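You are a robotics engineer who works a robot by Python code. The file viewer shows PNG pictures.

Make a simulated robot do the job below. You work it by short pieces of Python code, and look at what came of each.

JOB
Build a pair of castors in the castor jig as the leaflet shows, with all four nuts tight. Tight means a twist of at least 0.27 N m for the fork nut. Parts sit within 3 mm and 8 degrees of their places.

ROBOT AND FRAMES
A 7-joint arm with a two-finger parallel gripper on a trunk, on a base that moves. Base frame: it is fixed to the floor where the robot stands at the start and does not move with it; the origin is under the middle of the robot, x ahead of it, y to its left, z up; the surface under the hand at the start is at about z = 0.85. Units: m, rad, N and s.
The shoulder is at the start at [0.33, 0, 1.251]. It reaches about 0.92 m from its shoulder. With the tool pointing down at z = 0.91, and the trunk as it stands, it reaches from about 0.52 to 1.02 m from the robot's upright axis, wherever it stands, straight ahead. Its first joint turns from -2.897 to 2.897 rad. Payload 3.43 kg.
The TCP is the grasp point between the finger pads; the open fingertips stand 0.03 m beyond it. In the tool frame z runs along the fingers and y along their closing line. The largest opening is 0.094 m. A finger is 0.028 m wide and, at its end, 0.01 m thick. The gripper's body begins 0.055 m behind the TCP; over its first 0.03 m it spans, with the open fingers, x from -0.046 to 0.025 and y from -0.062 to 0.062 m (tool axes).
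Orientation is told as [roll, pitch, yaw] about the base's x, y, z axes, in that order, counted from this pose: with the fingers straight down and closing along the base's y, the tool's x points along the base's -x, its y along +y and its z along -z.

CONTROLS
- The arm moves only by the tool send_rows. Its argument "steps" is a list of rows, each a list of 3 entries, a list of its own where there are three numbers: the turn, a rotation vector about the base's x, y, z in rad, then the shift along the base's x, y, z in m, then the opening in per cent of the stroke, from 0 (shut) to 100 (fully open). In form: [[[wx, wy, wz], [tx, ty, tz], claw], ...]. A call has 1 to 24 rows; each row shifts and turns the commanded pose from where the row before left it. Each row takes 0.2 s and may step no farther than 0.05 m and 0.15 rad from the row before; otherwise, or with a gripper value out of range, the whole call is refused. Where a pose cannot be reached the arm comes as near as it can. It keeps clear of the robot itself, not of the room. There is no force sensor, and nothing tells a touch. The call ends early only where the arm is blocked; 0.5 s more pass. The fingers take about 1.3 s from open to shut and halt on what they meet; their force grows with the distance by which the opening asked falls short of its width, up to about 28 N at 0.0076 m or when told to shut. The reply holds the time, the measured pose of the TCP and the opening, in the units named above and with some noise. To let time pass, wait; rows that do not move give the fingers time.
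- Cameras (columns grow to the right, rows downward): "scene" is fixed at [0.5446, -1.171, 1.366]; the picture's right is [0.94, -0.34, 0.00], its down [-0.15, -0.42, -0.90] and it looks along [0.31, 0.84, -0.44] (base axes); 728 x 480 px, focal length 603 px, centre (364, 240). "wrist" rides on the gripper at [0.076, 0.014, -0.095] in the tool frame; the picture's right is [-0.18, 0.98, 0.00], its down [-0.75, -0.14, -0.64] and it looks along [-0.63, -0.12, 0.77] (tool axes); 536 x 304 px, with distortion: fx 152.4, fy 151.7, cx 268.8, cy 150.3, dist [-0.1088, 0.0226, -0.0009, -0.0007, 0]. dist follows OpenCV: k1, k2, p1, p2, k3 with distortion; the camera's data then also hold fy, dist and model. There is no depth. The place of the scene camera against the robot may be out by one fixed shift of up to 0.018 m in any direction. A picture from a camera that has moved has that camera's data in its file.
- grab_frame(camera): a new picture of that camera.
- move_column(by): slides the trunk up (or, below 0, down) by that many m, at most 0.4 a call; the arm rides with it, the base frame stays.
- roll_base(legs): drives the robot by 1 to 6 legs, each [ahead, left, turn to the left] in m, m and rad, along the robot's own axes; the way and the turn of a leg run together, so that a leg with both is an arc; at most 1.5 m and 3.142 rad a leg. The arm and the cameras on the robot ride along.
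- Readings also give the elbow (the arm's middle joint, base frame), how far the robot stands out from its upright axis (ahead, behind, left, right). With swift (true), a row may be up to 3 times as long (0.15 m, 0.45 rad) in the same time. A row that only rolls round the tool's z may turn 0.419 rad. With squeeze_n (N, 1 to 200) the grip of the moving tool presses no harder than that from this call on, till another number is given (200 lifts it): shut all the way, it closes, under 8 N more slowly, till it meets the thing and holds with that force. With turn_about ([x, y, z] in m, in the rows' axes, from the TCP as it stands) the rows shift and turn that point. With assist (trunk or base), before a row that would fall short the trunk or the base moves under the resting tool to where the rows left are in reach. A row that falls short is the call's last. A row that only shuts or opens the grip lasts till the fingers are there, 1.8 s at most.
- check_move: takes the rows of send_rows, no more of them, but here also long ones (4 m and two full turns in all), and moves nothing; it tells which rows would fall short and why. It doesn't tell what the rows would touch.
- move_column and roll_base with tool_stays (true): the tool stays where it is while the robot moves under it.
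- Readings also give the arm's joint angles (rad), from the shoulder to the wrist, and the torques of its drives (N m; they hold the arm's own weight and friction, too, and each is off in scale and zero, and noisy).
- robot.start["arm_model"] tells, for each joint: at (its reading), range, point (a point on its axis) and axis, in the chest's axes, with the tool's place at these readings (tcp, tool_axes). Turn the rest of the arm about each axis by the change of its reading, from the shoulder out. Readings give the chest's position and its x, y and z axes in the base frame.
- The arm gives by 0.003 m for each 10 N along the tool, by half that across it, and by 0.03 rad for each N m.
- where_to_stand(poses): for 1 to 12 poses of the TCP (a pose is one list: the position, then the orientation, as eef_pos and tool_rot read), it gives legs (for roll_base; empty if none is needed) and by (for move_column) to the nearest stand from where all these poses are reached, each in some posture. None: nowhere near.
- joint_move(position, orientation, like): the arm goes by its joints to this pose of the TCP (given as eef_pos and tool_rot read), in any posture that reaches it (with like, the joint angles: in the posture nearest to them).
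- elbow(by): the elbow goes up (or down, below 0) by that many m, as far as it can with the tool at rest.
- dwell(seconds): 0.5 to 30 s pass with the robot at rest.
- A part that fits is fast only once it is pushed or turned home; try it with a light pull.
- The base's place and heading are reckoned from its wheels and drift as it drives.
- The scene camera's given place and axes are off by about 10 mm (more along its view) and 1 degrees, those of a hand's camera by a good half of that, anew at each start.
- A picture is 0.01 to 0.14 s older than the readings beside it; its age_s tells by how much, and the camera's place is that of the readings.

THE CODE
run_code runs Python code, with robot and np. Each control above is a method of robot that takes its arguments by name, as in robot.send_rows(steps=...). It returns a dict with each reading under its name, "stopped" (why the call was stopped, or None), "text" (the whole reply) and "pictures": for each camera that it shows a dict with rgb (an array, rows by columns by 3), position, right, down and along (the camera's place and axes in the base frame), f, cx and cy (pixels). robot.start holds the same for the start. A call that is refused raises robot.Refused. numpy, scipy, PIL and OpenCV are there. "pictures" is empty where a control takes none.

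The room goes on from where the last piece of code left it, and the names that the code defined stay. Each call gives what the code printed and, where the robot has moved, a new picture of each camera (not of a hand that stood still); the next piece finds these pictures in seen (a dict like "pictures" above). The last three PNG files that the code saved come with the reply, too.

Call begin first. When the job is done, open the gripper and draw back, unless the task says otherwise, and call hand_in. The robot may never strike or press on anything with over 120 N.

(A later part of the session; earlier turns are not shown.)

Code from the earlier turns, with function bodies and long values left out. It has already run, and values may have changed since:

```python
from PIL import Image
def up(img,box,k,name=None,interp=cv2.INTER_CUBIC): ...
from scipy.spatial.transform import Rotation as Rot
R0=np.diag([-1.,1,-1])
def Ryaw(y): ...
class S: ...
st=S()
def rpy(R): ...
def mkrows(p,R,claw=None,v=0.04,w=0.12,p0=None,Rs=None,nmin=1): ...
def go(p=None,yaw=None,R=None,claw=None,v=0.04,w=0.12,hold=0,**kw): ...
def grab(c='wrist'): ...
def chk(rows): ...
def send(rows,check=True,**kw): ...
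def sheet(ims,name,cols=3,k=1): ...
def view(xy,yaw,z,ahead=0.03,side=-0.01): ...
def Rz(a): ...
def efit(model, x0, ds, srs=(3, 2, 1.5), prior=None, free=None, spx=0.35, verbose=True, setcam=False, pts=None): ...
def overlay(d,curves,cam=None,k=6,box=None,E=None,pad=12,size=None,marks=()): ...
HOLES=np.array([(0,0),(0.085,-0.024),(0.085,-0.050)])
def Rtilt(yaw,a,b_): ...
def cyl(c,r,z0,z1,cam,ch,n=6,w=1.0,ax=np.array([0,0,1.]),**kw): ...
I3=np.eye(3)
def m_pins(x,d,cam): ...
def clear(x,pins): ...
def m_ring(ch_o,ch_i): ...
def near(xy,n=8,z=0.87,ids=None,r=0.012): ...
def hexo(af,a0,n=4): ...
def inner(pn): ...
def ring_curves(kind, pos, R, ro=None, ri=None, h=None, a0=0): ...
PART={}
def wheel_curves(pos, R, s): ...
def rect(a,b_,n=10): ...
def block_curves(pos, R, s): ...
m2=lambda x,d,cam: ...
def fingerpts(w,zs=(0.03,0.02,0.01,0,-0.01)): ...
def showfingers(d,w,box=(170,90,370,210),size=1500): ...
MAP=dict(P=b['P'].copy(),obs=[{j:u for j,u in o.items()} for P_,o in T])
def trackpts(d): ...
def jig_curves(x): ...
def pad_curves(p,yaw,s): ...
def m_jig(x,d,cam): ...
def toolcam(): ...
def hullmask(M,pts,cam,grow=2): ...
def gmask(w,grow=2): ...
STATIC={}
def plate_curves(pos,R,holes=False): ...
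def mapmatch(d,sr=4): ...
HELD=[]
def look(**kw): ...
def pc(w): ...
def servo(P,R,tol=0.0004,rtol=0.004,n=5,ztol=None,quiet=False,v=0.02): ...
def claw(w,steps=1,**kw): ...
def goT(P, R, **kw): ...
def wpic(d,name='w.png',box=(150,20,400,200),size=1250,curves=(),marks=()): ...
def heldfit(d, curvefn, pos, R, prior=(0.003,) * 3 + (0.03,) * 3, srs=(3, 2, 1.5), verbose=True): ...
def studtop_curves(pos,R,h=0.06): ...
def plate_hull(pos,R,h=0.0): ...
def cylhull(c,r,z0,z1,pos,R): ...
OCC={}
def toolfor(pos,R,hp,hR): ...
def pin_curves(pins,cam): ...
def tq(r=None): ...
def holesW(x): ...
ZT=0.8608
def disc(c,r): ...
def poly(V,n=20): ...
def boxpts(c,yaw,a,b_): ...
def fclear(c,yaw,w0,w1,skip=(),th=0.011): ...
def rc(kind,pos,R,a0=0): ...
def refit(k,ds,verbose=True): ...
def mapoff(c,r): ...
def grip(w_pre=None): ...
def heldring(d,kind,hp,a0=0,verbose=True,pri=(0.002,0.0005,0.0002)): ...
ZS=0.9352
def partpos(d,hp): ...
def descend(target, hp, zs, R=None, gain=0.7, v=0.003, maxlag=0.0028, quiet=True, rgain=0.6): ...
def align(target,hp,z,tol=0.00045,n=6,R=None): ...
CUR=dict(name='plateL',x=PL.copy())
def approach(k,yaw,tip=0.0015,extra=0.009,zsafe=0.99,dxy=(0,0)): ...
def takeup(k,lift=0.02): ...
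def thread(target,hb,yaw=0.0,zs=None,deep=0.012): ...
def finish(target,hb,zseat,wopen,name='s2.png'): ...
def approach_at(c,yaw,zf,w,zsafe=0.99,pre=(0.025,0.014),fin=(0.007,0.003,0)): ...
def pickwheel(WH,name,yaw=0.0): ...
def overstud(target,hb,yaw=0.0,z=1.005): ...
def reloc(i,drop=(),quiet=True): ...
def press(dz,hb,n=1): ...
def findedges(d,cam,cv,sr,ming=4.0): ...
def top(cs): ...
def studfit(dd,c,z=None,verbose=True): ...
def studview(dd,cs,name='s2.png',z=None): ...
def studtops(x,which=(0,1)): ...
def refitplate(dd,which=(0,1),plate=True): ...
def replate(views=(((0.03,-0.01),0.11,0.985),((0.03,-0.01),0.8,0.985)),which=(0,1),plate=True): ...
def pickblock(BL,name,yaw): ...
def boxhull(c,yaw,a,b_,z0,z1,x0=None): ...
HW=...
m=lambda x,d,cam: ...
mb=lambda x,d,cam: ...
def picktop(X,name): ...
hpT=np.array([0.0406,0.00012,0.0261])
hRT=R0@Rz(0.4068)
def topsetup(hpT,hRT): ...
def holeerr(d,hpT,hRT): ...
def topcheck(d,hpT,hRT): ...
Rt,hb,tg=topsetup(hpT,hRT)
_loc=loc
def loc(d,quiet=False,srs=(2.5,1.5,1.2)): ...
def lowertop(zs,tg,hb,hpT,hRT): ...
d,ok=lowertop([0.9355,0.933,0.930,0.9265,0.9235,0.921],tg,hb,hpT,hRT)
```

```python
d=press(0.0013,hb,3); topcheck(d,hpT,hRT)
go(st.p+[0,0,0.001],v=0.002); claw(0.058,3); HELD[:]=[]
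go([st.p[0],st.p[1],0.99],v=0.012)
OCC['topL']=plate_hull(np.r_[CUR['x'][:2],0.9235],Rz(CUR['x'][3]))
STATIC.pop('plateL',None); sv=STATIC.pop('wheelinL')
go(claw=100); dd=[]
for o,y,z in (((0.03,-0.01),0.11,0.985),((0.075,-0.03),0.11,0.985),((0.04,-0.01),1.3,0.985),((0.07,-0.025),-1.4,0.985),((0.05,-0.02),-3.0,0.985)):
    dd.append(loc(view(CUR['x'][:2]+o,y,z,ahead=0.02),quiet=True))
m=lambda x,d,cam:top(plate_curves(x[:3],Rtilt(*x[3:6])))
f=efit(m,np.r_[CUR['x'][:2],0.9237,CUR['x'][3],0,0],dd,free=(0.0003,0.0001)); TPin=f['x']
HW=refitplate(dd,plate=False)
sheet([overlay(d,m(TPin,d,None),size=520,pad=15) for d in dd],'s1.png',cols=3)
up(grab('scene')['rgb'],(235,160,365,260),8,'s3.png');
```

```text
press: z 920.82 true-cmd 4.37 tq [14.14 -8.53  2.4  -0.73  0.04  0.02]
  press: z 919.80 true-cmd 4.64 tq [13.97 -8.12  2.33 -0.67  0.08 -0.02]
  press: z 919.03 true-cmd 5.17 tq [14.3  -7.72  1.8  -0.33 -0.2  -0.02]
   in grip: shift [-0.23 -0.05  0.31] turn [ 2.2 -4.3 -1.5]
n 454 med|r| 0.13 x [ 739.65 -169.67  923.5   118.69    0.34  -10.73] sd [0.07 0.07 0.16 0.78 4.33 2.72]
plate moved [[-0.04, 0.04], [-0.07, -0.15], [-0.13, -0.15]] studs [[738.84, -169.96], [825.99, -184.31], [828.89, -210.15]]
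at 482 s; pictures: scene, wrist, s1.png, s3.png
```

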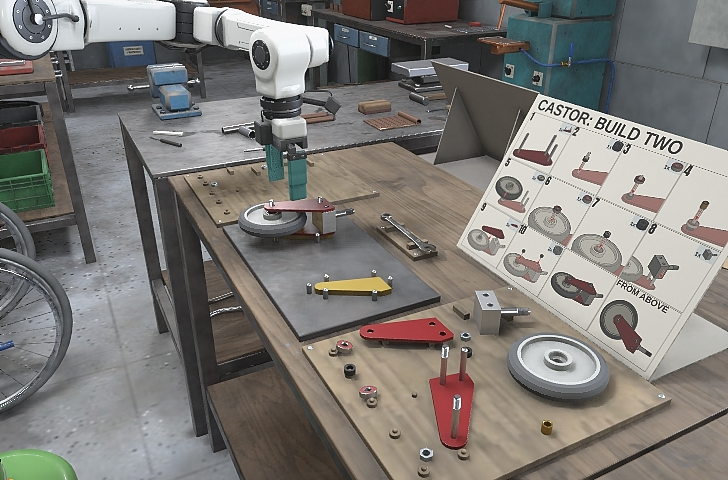

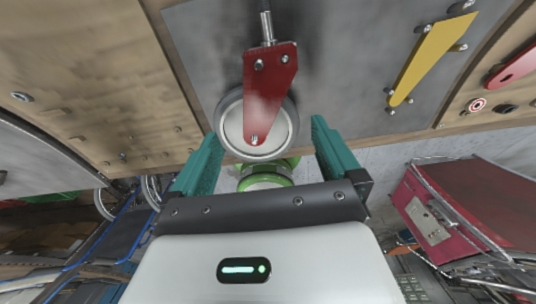

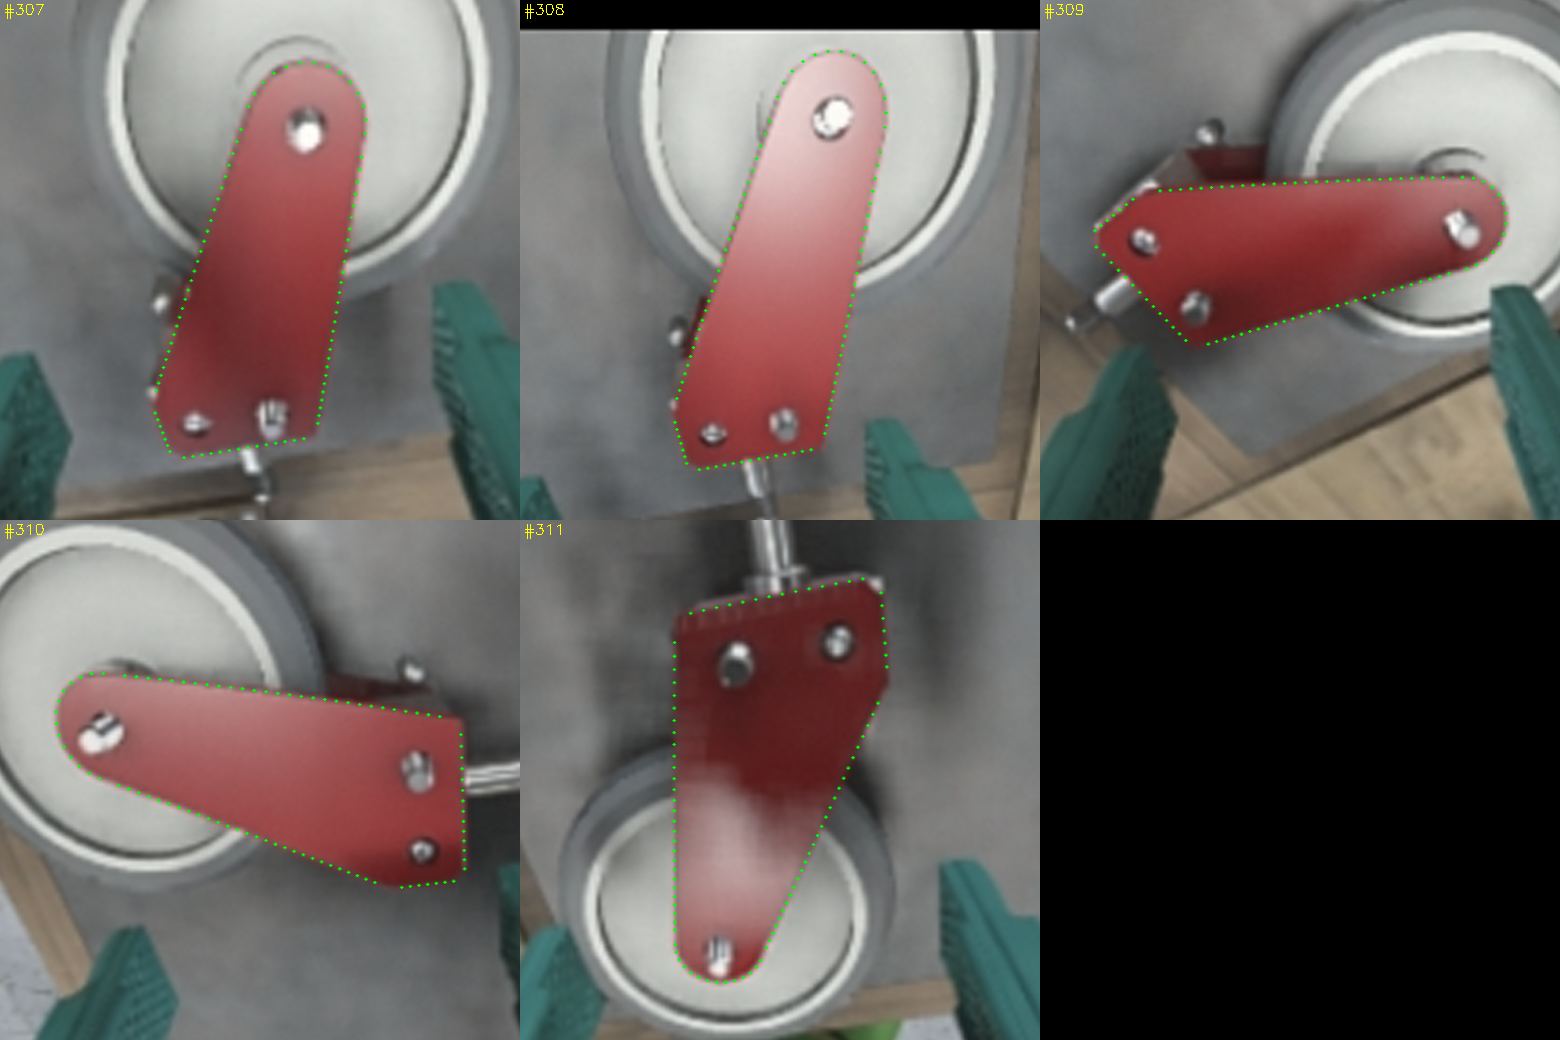

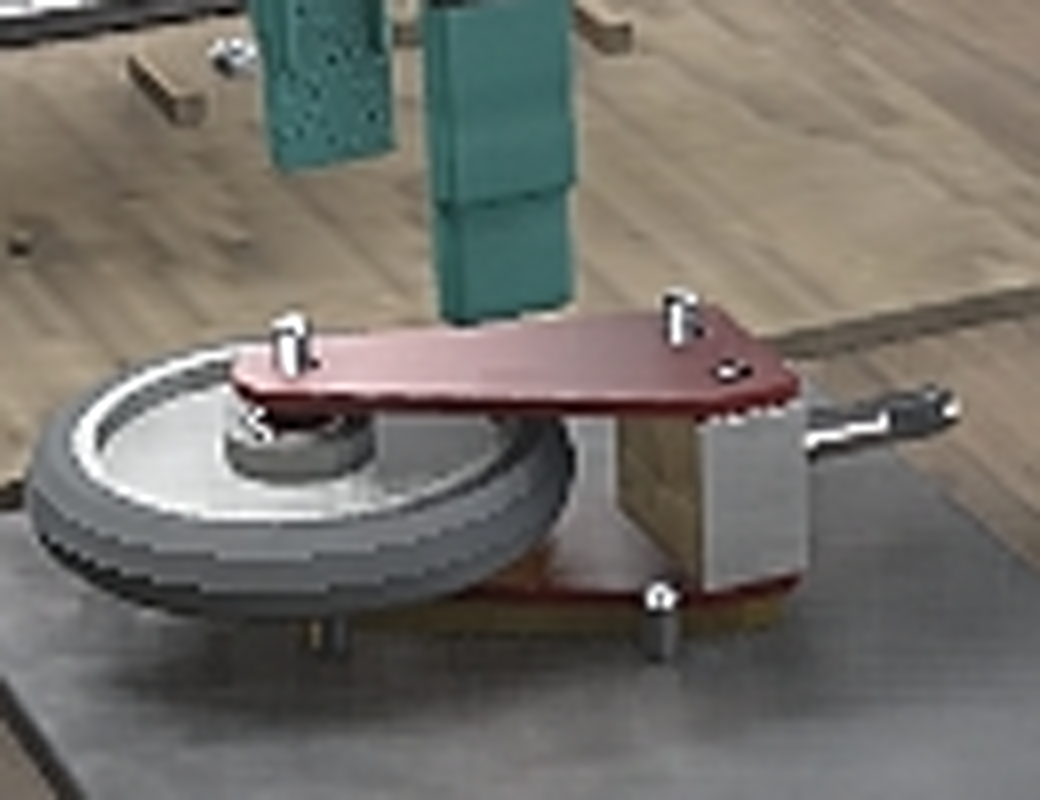

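```python
STATIC['topinL']=top(plate_curves(TPin[:3],Rtilt(*TPin[3:6])))
go([0.78,-0.12,0.99],-1.5); go([0.78,-0.05,0.99],0)
for h in HW[:2]:
    rows=mkrows([h[0],h[1],0.96],Ryaw(0),v=1,w=1)
    for sg in (1,-1): print(h,sg,chk(rows+[[[0,0,0.2*sg],[0,0,0],100]]*23)[:150])
yaw=PART['nut2'][5]+np.pi/6; print(fclear(PART['nut2'],yaw,0.012,0.022,('nut2',)))
d,ok=approach('nut2',yaw,tip=0.0012)
print(refit('nut2',st.log[-5:-1]))
wpic(d,box=(235,105,295,165),size=800,curves=rc('nut',[*PART['nut2'][:2],ZT+0.0065],I3,PART['nut2'][5]))
```

```text
[ 0.7388 -0.17  ] 1 would fall short: row 12, 13, 14, 15, 16, 17, 18, 19, 20, 21, 22, 23, 24 (row 12: joint 6, 7 at its end (1 is at the shoulder); short by 0.003 m and 0
[ 0.7388 -0.17  ] -1 would fall short: row 23, 24 (row 23: joint 7 at its end (1 is at the shoulder); short by 0.001 m and 0.227 rad; another posture of the arm reaches th
[ 0.826  -0.1843] 1 would fall short: row 13, 14, 15, 16, 17, 18, 19, 20, 21, 22, 23, 24 (row 13: joint 6, 7 at its end (1 is at the shoulder); short by 0.002 m and 0.157
[ 0.826  -0.1843] -1 would fall short: row 22, 23, 24 (row 22: joint 7 at its end (1 is at the shoulder); short by 0.001 m and 0.192 rad; another posture of the arm reache
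(np.float64(0.008889728989971016), 'rail1')
  z 917.0 (aim 917.0) err [-0.13  0.12] rpy [ -1.   1. 191.] tq [18.36 -8.75  2.42 -0.78 -0.1   0.03] w 0.0218
  z 906.9 (aim 906.0) err [0.9  0.11] rpy [ -2.  -0. 190.] tq [18.31 -8.5   2.93 -0.68  0.02  0.  ] w 0.0218
  refit nut2 [802.86 202.58] moved [-0.08 -0.18] ang -0.307
  z 899.6 (aim 899.0) err [-1.    0.16] rpy [ -1.  -0. 189.] tq [17.8  -8.36  3.15 -0.69  0.03 -0.01] w 0.0218
  z 896.3 (aim 895.0) err [-0.07  0.95] rpy [ -3.   0. 189.] tq [17.68 -8.42  2.6  -0.65  0.02 -0.04] w 0.0218
  z 891.7 (aim 892.0) err [-0.12 -0.61] rpy [ -3.  -0. 190.] tq [17.84 -8.34  2.63 -0.63  0.01  0.02] w 0.0218
  refit nut2 [802.92 202.45] moved [-0.02 -0.31] ang -0.297
[ 0.8029  0.2025 -0.2972]
at 495 s; pictures: scene, wrist, w.png
```

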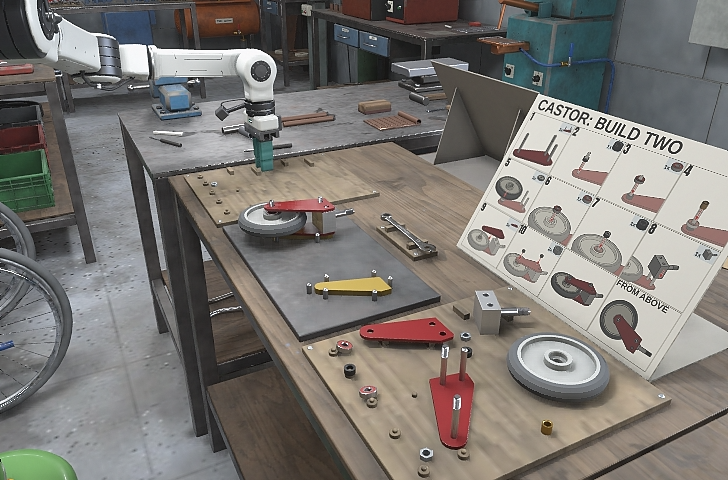

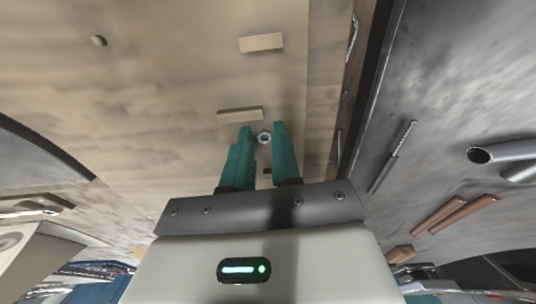

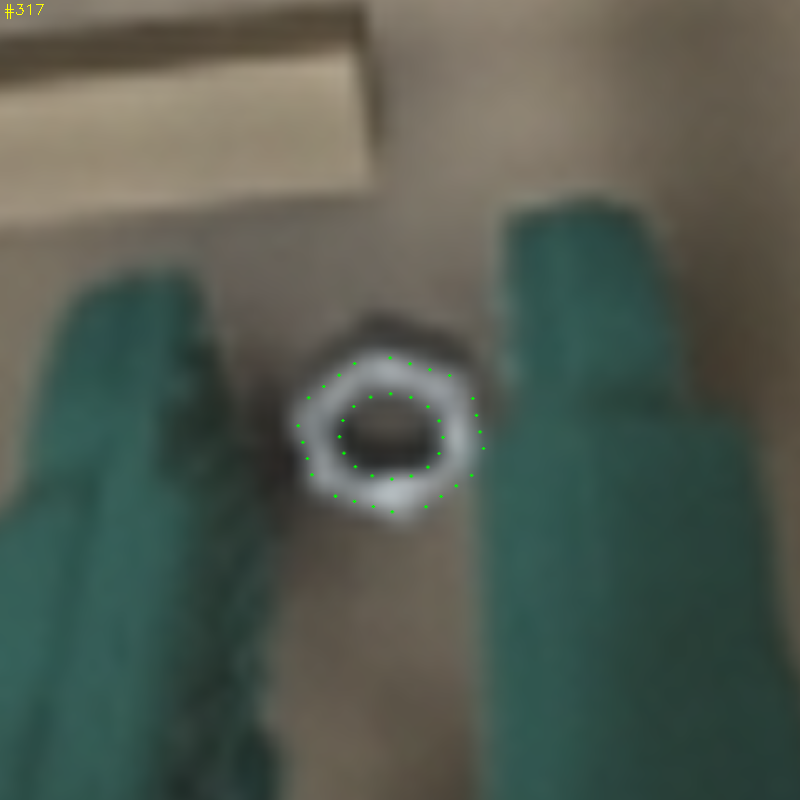

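```python
hp,hp2=takeup('nut2')
hp=np.array([(hp[0]+hp2[0])/2,0,hp[2]]); hb=hp+[0,0,0.0065]; print(hb)
Y0=1.55
d=overstud(HW[0],hb,yaw=Y0,z=0.995)
d,ok=descend(HW[0],hb,[ZS+0.014,ZS+0.007,ZS+0.0035],R=Ryaw(Y0),v=0.005,gain=0.85,rgain=0.8)
d,ok=align(HW[0],hb,ZS+0.0025,R=Ryaw(Y0)); print(ok)
hp3,dd,cs,f=heldring(d,'nut',hp,a0=np.pi/2)
sheet([overlay(d,d['cs'],box=(210,70,320,180),size=700),overlay(dd,cs,box=(245,115,285,155),size=700)],'w.png',cols=2)
```

```text
width 0.0123 expected [-0.1587  0.5298 24.0793]
n 10 med|r| 0.18 x [ 0.48 -0.03  0.01 -1.36] sd [ 0.21  0.34  0.2  83.79]
held [ 0.3175  0.0742 24.0885] w 0.0123
[0.0001 0.     0.0306]
#320 true [ 738.81 -169.12  994.12] rpy [  -4.7    1.3 1555.6] | true-cmd [-5.12 -1.31  3.56] [ -5.5  -0.6 -10.8] | true-read [0.23 0.49 0.14] | pts 2 sd [0.18 0.14 0.23] w 0.0123
  z 950.0 (aim 949.2) err [2.09 0.59] rpy [  -4.    2. 1554.] tq [13.73 -8.23  2.61 -0.8  -0.01  0.02] w 0.0123
  z 942.5 (aim 942.2) err [0.73 0.42] rpy [  -4.    2. 1554.] tq [13.34 -8.04  2.8  -0.67  0.08  0.  ] w 0.0123
  z 938.7 (aim 938.7) err [-0.94 -0.55] rpy [   3.   -2. 1554.] tq [13.18 -7.83  2.3  -0.67  0.05  0.03] w 0.0123
  z 938.1 (aim 937.7) err [-0.77 -0.51] rpy [   3.   -2. 1555.] tq [13.04 -7.9   2.48 -0.71  0.01  0.02] w 0.0123
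  z 937.5 (aim 937.7) err [ 0.31 -0.58] rpy [   3.   -1. 1555.] tq [13.02 -7.74  2.81 -0.69  0.05  0.03] w 0.0123
  z 937.3 (aim 937.7) err [ 0.16 -0.18] rpy [   3.   -2. 1554.] tq [13.51 -8.05  2.72 -0.74  0.    0.02] w 0.0123
True
n 4 med|r| 0.18 x [ 0.41 -0.13 -0.    9.05] sd [ 0.32  0.44  0.2  97.39]
at 508 s; pictures: scene, wrist, s1.png, w.png
```

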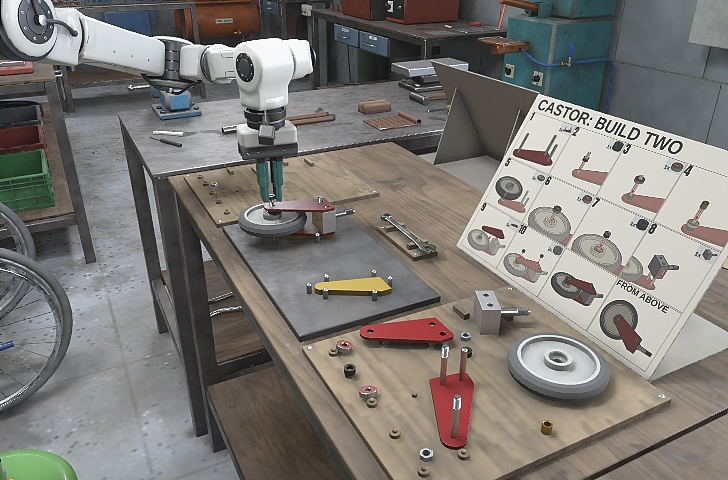

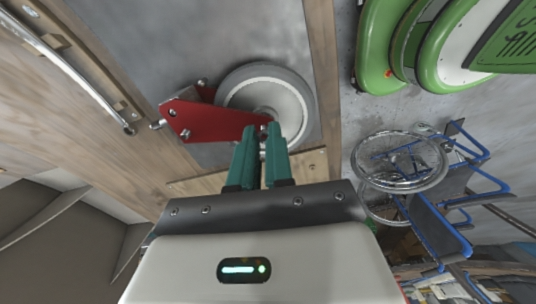

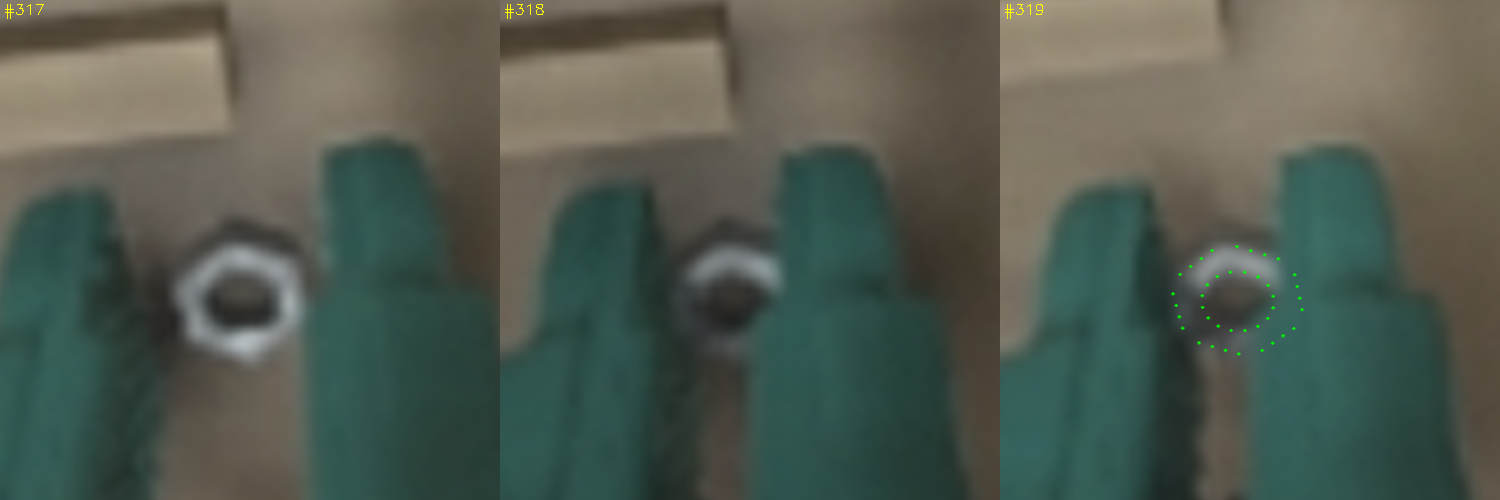

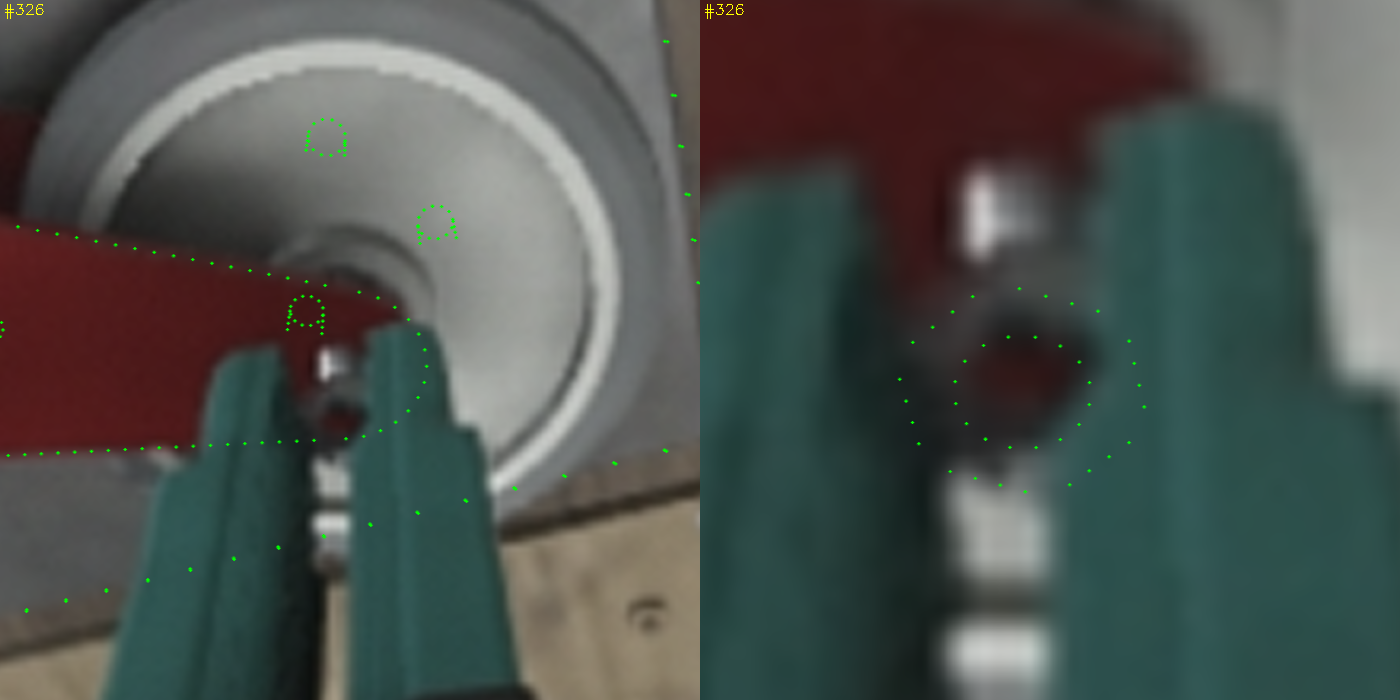

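```python
hp[0]=0.0003; hb=hp+[0,0,0.0065]
def nutdown(tg,hb,n,dz=0.001,gain=0.4):
    d=st.log[-1]
    for i in range(n):
        e=tg-partpos(d,hb)[:2]; go(st.p+np.r_[gain*e,-dz],v=0.001,hold=1); d=look(quiet=True); p=partpos(d,hb)
        print('  z %.2f true-cmd %.2f err %s tq %s'%(p[2]*1e3,d['off'][2]*1e3,((p[:2]-tg)*1e3).round(2),tq()[1:]))
    return d
print(st.log[-1]['off']); d=nutdown(HW[0],hb,6)
Image.fromarray(overlay(d,[],box=(240,110,290,160),size=700)).save('w.png')
up(grab('scene')['rgb'],(245,170,305,230),12,'s3.png');
```

```text
[-0.0032 -0.0018  0.0045]
  z 937.06 true-cmd 5.28 err [ 0.27 -0.45] tq [13.   -7.98  2.44 -0.71  0.01  0.03]
  z 936.23 true-cmd 5.46 err [ 0.47 -0.61] tq [13.19 -7.85  2.59 -0.7   0.06  0.03]
  z 935.31 true-cmd 5.53 err [-0.77 -0.82] tq [12.96 -7.84  2.79 -0.77  0.07  0.05]
  z 933.03 true-cmd 4.25 err [ 0.35 -0.65] tq [13.2  -7.86  2.79 -0.69  0.01  0.01]
  z 932.82 true-cmd 5.04 err [-0.41 -0.29] tq [13.29 -7.93  2.48 -0.74 -0.03  0.  ]
  z 932.52 true-cmd 5.74 err [-0.35 -0.23] tq [13.13 -7.98  2.62 -0.71 -0.01  0.02]
at 512 s; pictures: scene, wrist, w.png, s3.png
```

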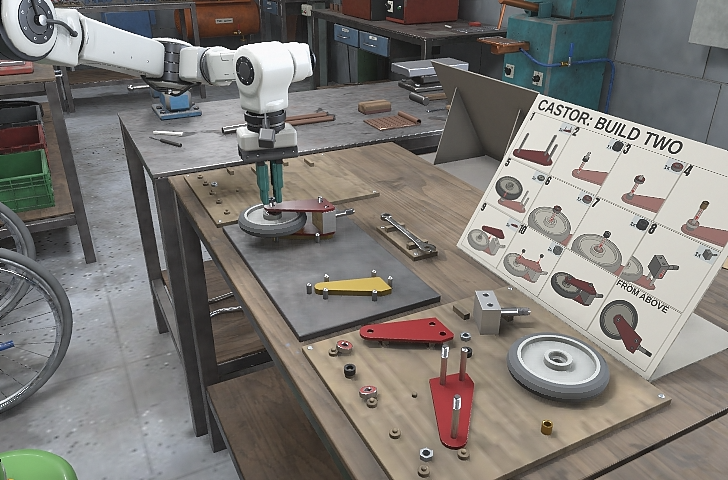

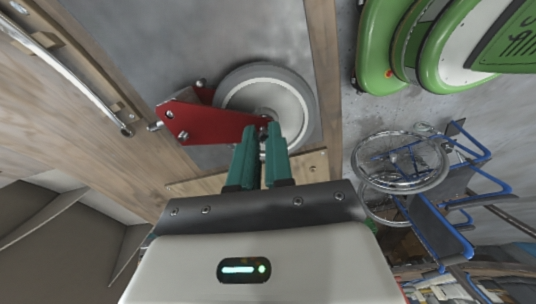

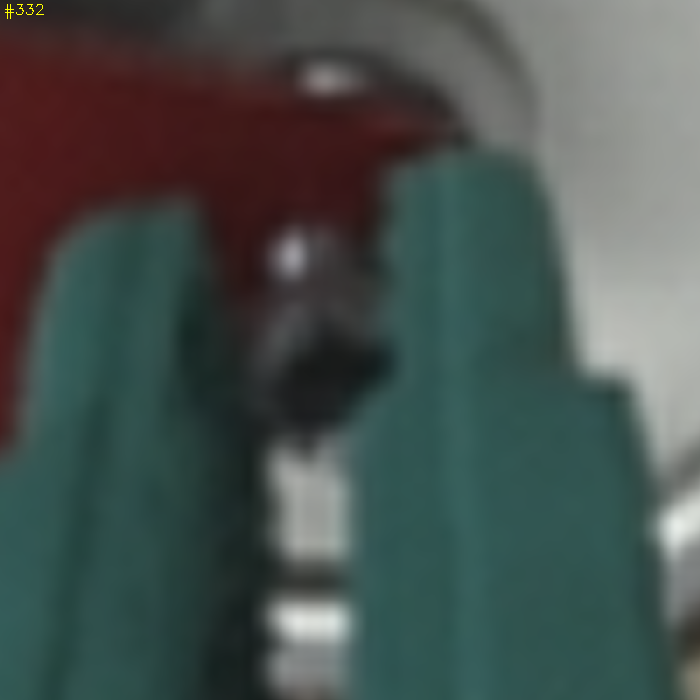

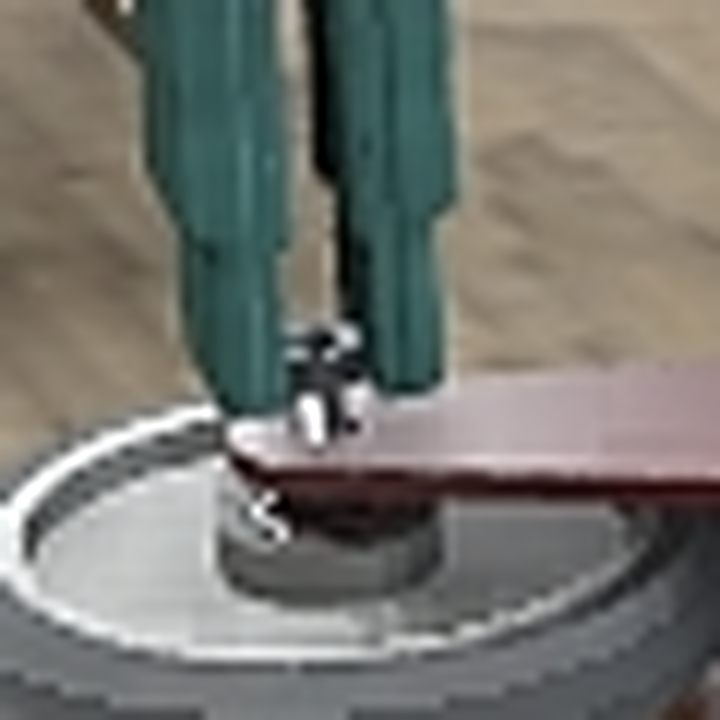

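```python
d=nutdown(HW[0],hb,3)
```

```text
z 931.01 true-cmd 5.23 err [ 0.02 -0.1 ] tq [13.41 -8.18  2.3  -0.76 -0.03  0.05]
  z 930.89 true-cmd 6.11 err [ 0.43 -0.01] tq [12.99 -7.82  2.63 -0.71  0.02  0.  ]
  z 929.73 true-cmd 5.95 err [ 0.07 -0.02] tq [12.57 -6.79  2.62 -0.72  0.21 -0.03]
at 514 s; pictures: scene, wrist
```

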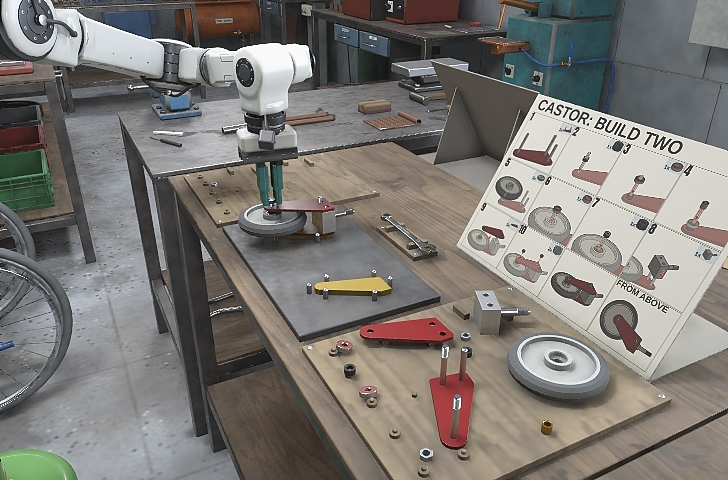

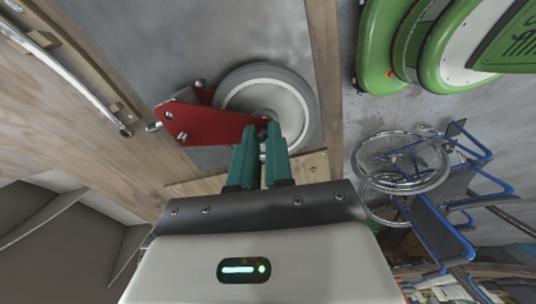

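```python
d=nutdown(HW[0],hb,1)
def turn(tg,hb,da,dz=0.0,gain=0.4,w=0.14,pr=True):
    d=st.log[-1]; e=tg-partpos(d,hb)[:2]
    n=int(np.ceil(abs(da)/w)); rows=[[[0,0,da/n],(np.r_[gain*e,-dz]/n).tolist(),st.claw]]*n+[[[0,0,0],[0,0,0],st.claw]]
    send(rows); d=look(quiet=True); p=partpos(d,hb)
    if pr: print('  yaw %.3f lag %.3f z %.2f true-cmd %.2f err %s tq %s w %.4f'%(rpy(d['R'])[2],d['roff'][2],p[2]*1e3,d['off'][2]*1e3,((p[:2]-tg)*1e3).round(2),tq()[1:],d['read']['gripper_width']))
    return d
for i in range(10):
    d=turn(HW[0],hb,-np.pi/6,0.0001)
    if abs(tq()[6])>0.2: break
sheet([overlay(x,[],box=(240,110,290,160),size=300) for x in st.log[-10:]],'s1.png',cols=5)
```

```text
z 929.66 true-cmd 6.88 err [-0.08  0.02] tq [11.89 -5.9   2.26 -0.74 -0.36  0.02]
  yaw 1.034 lag -0.008 z 930.72 true-cmd 8.04 err [-0.72  1.31] tq [12.64 -5.57  2.2  -0.74 -0.5   0.  ] w 0.0123
  yaw 0.509 lag -0.011 z 929.55 true-cmd 6.97 err [-0.59  1.04] tq [12.8  -6.55  0.68 -0.21 -0.09  0.03] w 0.0123
  yaw -0.012 lag -0.007 z 928.54 true-cmd 6.06 err [-0.43  1.1 ] tq [13.17 -6.29  1.56 -0.36  0.18  0.01] w 0.0123
  yaw -0.533 lag -0.005 z 928.74 true-cmd 6.36 err [-1.89  0.96] tq [13.21 -7.32  1.78 -0.69  0.48  0.01] w 0.0123
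  yaw -1.064 lag -0.013 z 928.92 true-cmd 6.64 err [0.4  0.01] tq [13.46 -7.03  0.62 -0.04  0.62  0.01] w 0.0123
  yaw -1.584 lag -0.009 z 927.96 true-cmd 5.78 err [ 0.85 -0.39] tq [13.27 -7.62  1.2  -0.41  0.87  0.03] w 0.0123
  yaw -2.113 lag -0.015 z 928.65 true-cmd 6.57 err [0.71 0.27] tq [13.58 -7.04  0.76 -0.43 -0.01  0.01] w 0.0123
  yaw -2.624 lag -0.002 z 928.92 true-cmd 6.94 err [ 0.79 -0.21] tq [13.15 -6.24  1.51 -0.34  0.26 -0.01] w 0.0123
  yaw 3.138 lag 0.001 z 928.49 true-cmd 6.61 err [0.49 0.06] tq [13.13 -6.01  1.92 -0.61 -0.07  0.01] w 0.0123
  yaw 2.600 lag -0.014 z 928.35 true-cmd 6.57 err [1.23 0.47] tq [13.2  -7.09  1.67 -0.73  0.39  0.02] w 0.0123
at 526 s; pictures: scene, wrist, s1.png
```

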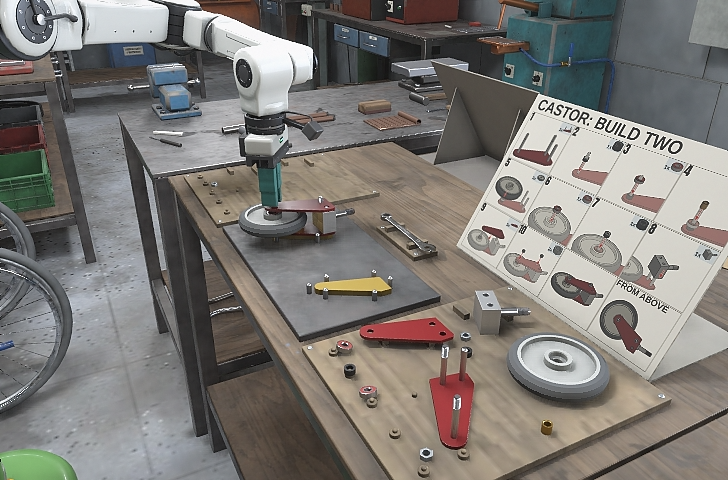

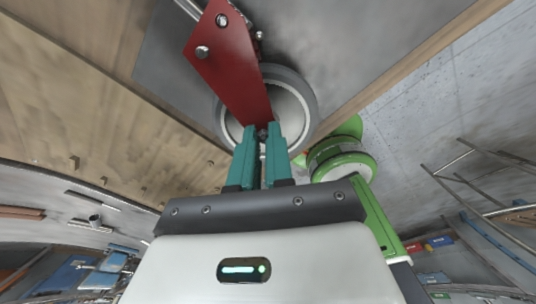

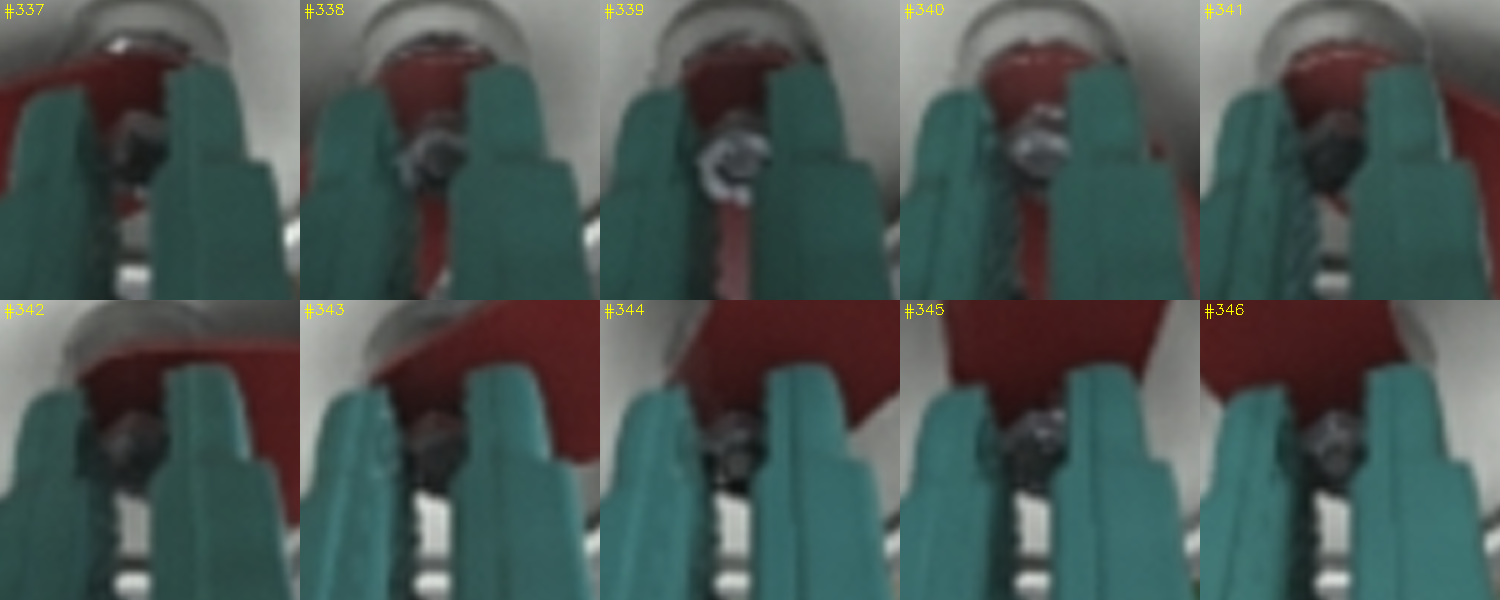

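```python
go(st.p+[0,0,0.0015],v=0.002); claw(0.026,1); HELD[:]=[]
n3=len(st.log); d=look()
for i in range(5): d=turn(HW[0],hb,np.pi/3,0,gain=0.6)
dd=st.log[n3:]
sheet([overlay(x,x['cs'],box=(235,105,295,165),size=500) for x in dd],'s1.png',cols=3)
up(grab('scene')['rgb'],(245,170,305,230),12,'s3.png');
```

```text
#347 true [ 738.2  -170.32  960.08] rpy [  -0.5    3.1 2598.4] | true-cmd [-4.17 -1.78  6.22] [ -0.7  -8.  -15.1] | true-read [ 0.58  0.44 -0.16] | pts 9 sd [0.1  0.08 0.14] w 0.0261
  yaw -2.636 lag -0.014 z 929.41 true-cmd 6.13 err [ 0.36 -0.33] tq [13.54 -8.32  1.79 -0.67 -0.07  0.01] w 0.0261
  yaw -1.583 lag -0.008 z 929.28 true-cmd 6.00 err [ 1.18 -0.22] tq [13.15 -7.82  2.02 -0.65  0.05  0.05] w 0.0261
  yaw -0.540 lag -0.012 z 930.04 true-cmd 6.76 err [-1.15 -0.6 ] tq [12.76 -7.56  2.53 -0.64  0.05  0.04] w 0.0261
  yaw 0.504 lag -0.015 z 929.07 true-cmd 5.79 err [-0.83 -1.42] tq [13.19 -7.83  2.73 -0.68 -0.12  0.  ] w 0.0261
  yaw 1.553 lag -0.013 z 929.99 true-cmd 6.71 err [ 0.93 -0.43] tq [12.81 -7.97  2.63 -0.71 -0.05  0.03] w 0.0261
at 538 s; pictures: scene, wrist, s1.png, s3.png
```

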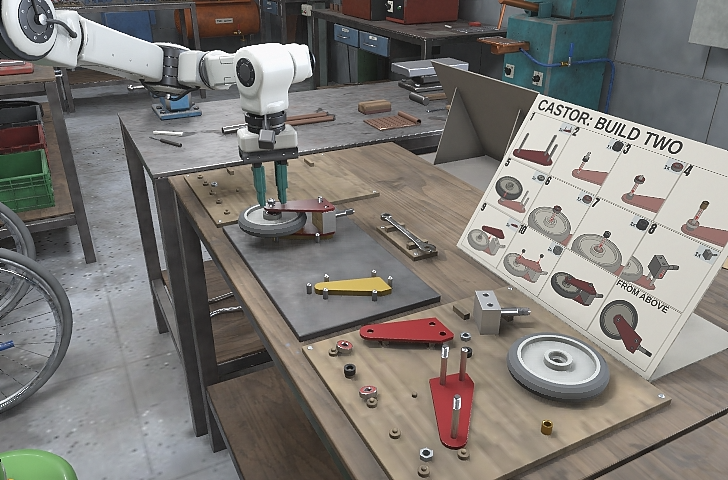

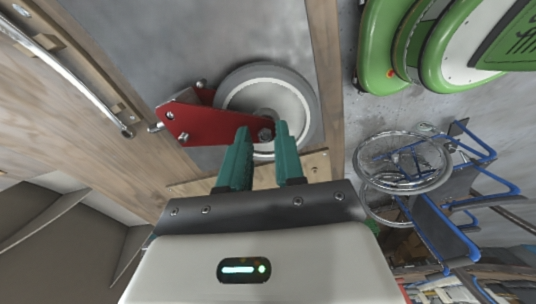

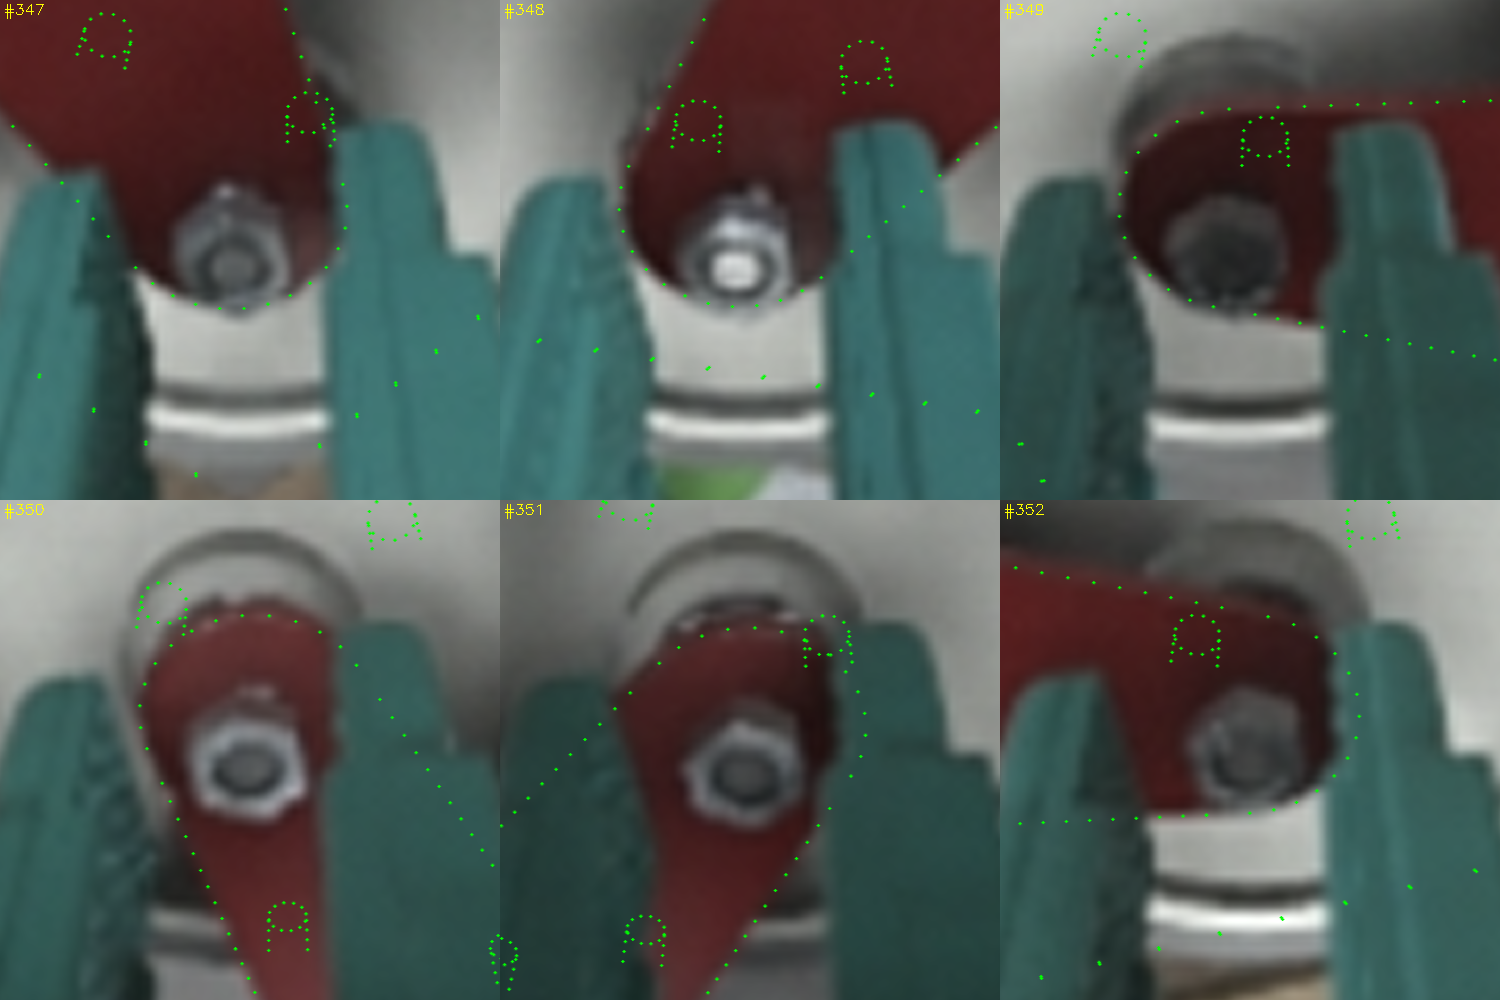

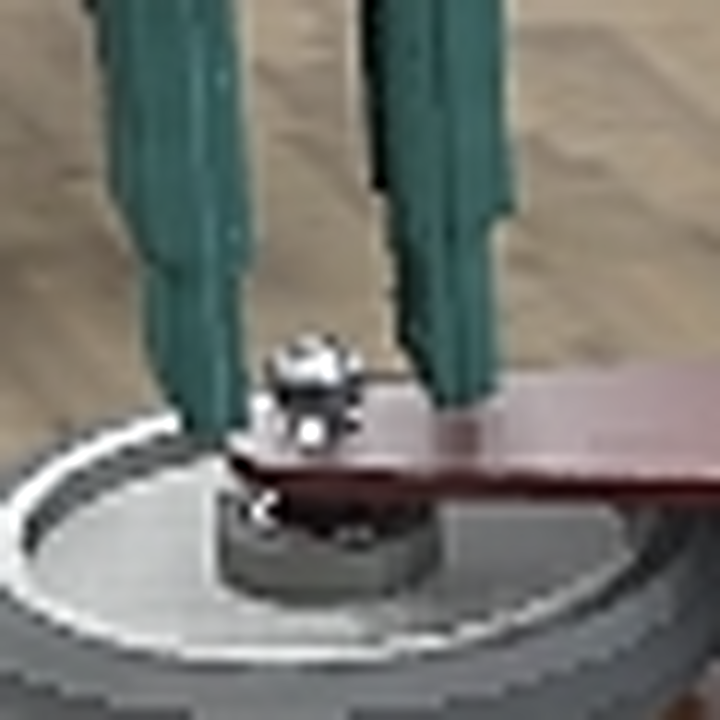

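```python
TIP=np.array([0,0,0.03]); ZTOP=0.924; PITCH=0.00125
NUT=dict(zb=0.9284,turned=0.0)
def yawcmd(): 
    y=rpy(st.R)[2]; return y-2*np.pi if y>2.05 else y
def regrip(tg,zb):
    zt=max(zb+0.0006,ZTOP+0.0013)
    d,ok=descend(tg,TIP,[zt],gain=0.6); d,ok=align(tg,TIP,zt,tol=0.0006,n=3)
    claw(0.016,1); w=claw(0.0,1)['gripper_width']; HELD[:]=[cylhull((0,0),0.0075,-0.0065,0,np.array([0,0,0.024]),R0)]
    d=look(quiet=True); print('  grip w',w,'tip z %.2f'%(partpos(d,TIP)[2]*1e3),'tq7',tq()[6]); return d
def stroke(tg,step=np.pi/6,total=5*np.pi/3,tmax=0.12,pr=True):
    done=0
    while done<total-1e-6:
        zt=partpos(st.log[-1],TIP)[2]; dz=PITCH*step/2/np.pi if zt>ZTOP+0.001 else 0
        d=turn(tg,TIP,-step,dz,gain=0.3,pr=pr); done+=step; NUT['zb']-=PITCH*step/2/np.pi; NUT['turned']+=step
        if abs(tq()[6])>tmax or d['read']['gripper_width']>0.0129: print('  TORQUE',tq()[6],'after',done); return done,True
    return done,False
def windback(tg,ang,up_=0.0005):
    claw(0.026,1); HELD[:]=[]; go(st.p+[0,0,up_]); look(quiet=True)
    n=int(np.ceil(ang/1.8))
    for i in range(n): d=turn(tg,TIP,ang/n,0,gain=0.6,pr=False)
    return d
for k in range(2):
    regrip(HW[0],NUT['zb']); a,hit=stroke(HW[0]); print(NUT)
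    if hit: break
    d=windback(HW[0],a)
up(grab('scene')['rgb'],(245,170,305,230),12,'s3.png');
sheet([overlay(x,x['cs'],box=(235,105,295,165),size=500) for x in st.log[-3:]],'s1.png',cols=3)
```

```text
z 928.5 (aim 929.0) err [ 0.85 -0.3 ] rpy [   1.    3. 1551.] tq [12.84 -7.66  3.03 -0.68  0.05 -0.01] w 0.0261
  z 928.2 (aim 929.0) err [ 0.26 -0.31] rpy [   1.    3. 1551.] tq [13.38 -7.91  2.76 -0.77  0.03  0.02] w 0.0261
  grip w 0.0125 tip z 927.42 tq7 0.0
  yaw 1.029 lag -0.014 z 927.70 true-cmd 5.04 err [-0.14  0.59] tq [14.29 -8.35  2.74 -0.78  0.17  0.04] w 0.0121
  yaw 0.506 lag -0.013 z 927.47 true-cmd 4.91 err [-0.14  0.86] tq [14.36 -8.86  2.13 -0.75  0.15  0.03] w 0.0121
  yaw -0.018 lag -0.014 z 926.95 true-cmd 4.49 err [-0.24  0.07] tq [14.24 -8.71  1.97 -0.78  0.14  0.01] w 0.0121
  yaw -0.540 lag -0.012 z 927.43 true-cmd 5.07 err [0.06 0.02] tq [14.6  -9.3   2.08 -0.98 -0.14  0.  ] w 0.0121
  yaw -1.063 lag -0.011 z 927.69 true-cmd 5.45 err [-0.05 -0.46] tq [14.82 -9.3   2.84 -1.15 -0.35 -0.04] w 0.0121
  yaw -1.586 lag -0.010 z 927.33 true-cmd 5.19 err [0.3  0.29] tq [14.88 -9.47  2.   -0.85  0.07 -0.02] w 0.0121
  yaw -2.116 lag -0.017 z 927.73 true-cmd 5.69 err [ 0.5  -0.49] tq [13.69 -9.37  3.25 -1.56  0.1   0.04] w 0.0121
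  yaw -2.631 lag -0.008 z 927.78 true-cmd 5.84 err [ 0.35 -0.04] tq [14.84 -9.15  1.79 -0.8   0.18 -0.02] w 0.0121
  yaw 3.127 lag -0.010 z 928.38 true-cmd 6.55 err [0.33 0.08] tq [14.17 -8.8   2.83 -1.36 -0.3   0.04] w 0.0121
  yaw 2.604 lag -0.010 z 929.01 true-cmd 7.28 err [0.01 0.51] tq [14.77 -8.99  2.38 -1.31 -0.33 -0.02] w 0.0121
{'zb': 0.9273583333333332, 'turned': 5.235987755982989}
  z 927.6 (aim 928.0) err [0.16 0.82] rpy [   7.    4. 1547.] tq [12.88 -7.87  3.29 -0.68  0.06  0.03] w 0.0264
  z 927.0 (aim 928.0) err [-0.23  0.1 ] rpy [   5.    4. 1548.] tq [12.87 -8.01  2.69 -0.66 -0.02 -0.01] w 0.0264
  grip w 0.0122 tip z 927.09 tq7 0.02
  yaw 1.030 lag -0.013 z 927.14 true-cmd 7.23 err [0.23 1.3 ] tq [14.09 -8.53  2.7  -0.66  0.24  0.01] w 0.0122
  yaw 0.515 lag -0.005 z 926.65 true-cmd 6.85 err [-0.16 -0.09] tq [13.91 -8.73  1.79 -0.23  0.78  0.04] w 0.0122
  yaw -0.012 lag -0.007 z 926.36 true-cmd 6.66 err [-0.47  0.01] tq [14.15 -9.54  2.21 -0.55  1.03  0.06] w 0.0122
  yaw -0.545 lag -0.017 z 926.24 true-cmd 6.64 err [-0.49  0.24] tq [13.27 -9.29  2.05 -0.56  1.11  0.06] w 0.0122
  yaw -1.063 lag -0.012 z 925.93 true-cmd 6.44 err [0.74 0.55] tq [13.99 -9.02  1.5  -0.41  1.23  0.02] w 0.0122
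  yaw -1.593 lag -0.018 z 925.95 true-cmd 6.56 err [1.25 0.92] tq [13.9  -9.14  0.77 -0.49  1.15  0.01] w 0.0122
  yaw -2.109 lag -0.010 z 925.77 true-cmd 6.48 err [1.36 0.25] tq [14.19 -9.56  2.45 -1.01  0.72  0.03] w 0.0122
  yaw -2.639 lag -0.016 z 924.55 true-cmd 5.37 err [ 2.54 -0.93] tq [14.06 -8.53  3.1  -1.28  0.24 -0.01] w 0.0122
  yaw 3.125 lag -0.013 z 925.79 true-cmd 6.62 err [ 1.65 -1.89] tq [13.71 -8.13  3.21 -1.2   0.22  0.03] w 0.0122
   (fix far from reading [-1.6  2.1  0.4] - retry)
  yaw 2.596 lag -0.017 z 925.23 true-cmd 6.16 err [-1.58 -1.8 ] tq [14.11 -7.3   3.1  -1.51 -0.77 -0.03] w 0.0122
{'zb': 0.9263166666666663, 'turned': 10.471975511965976}
at 589 s; pictures: scene, wrist, s3.png, s1.png
```

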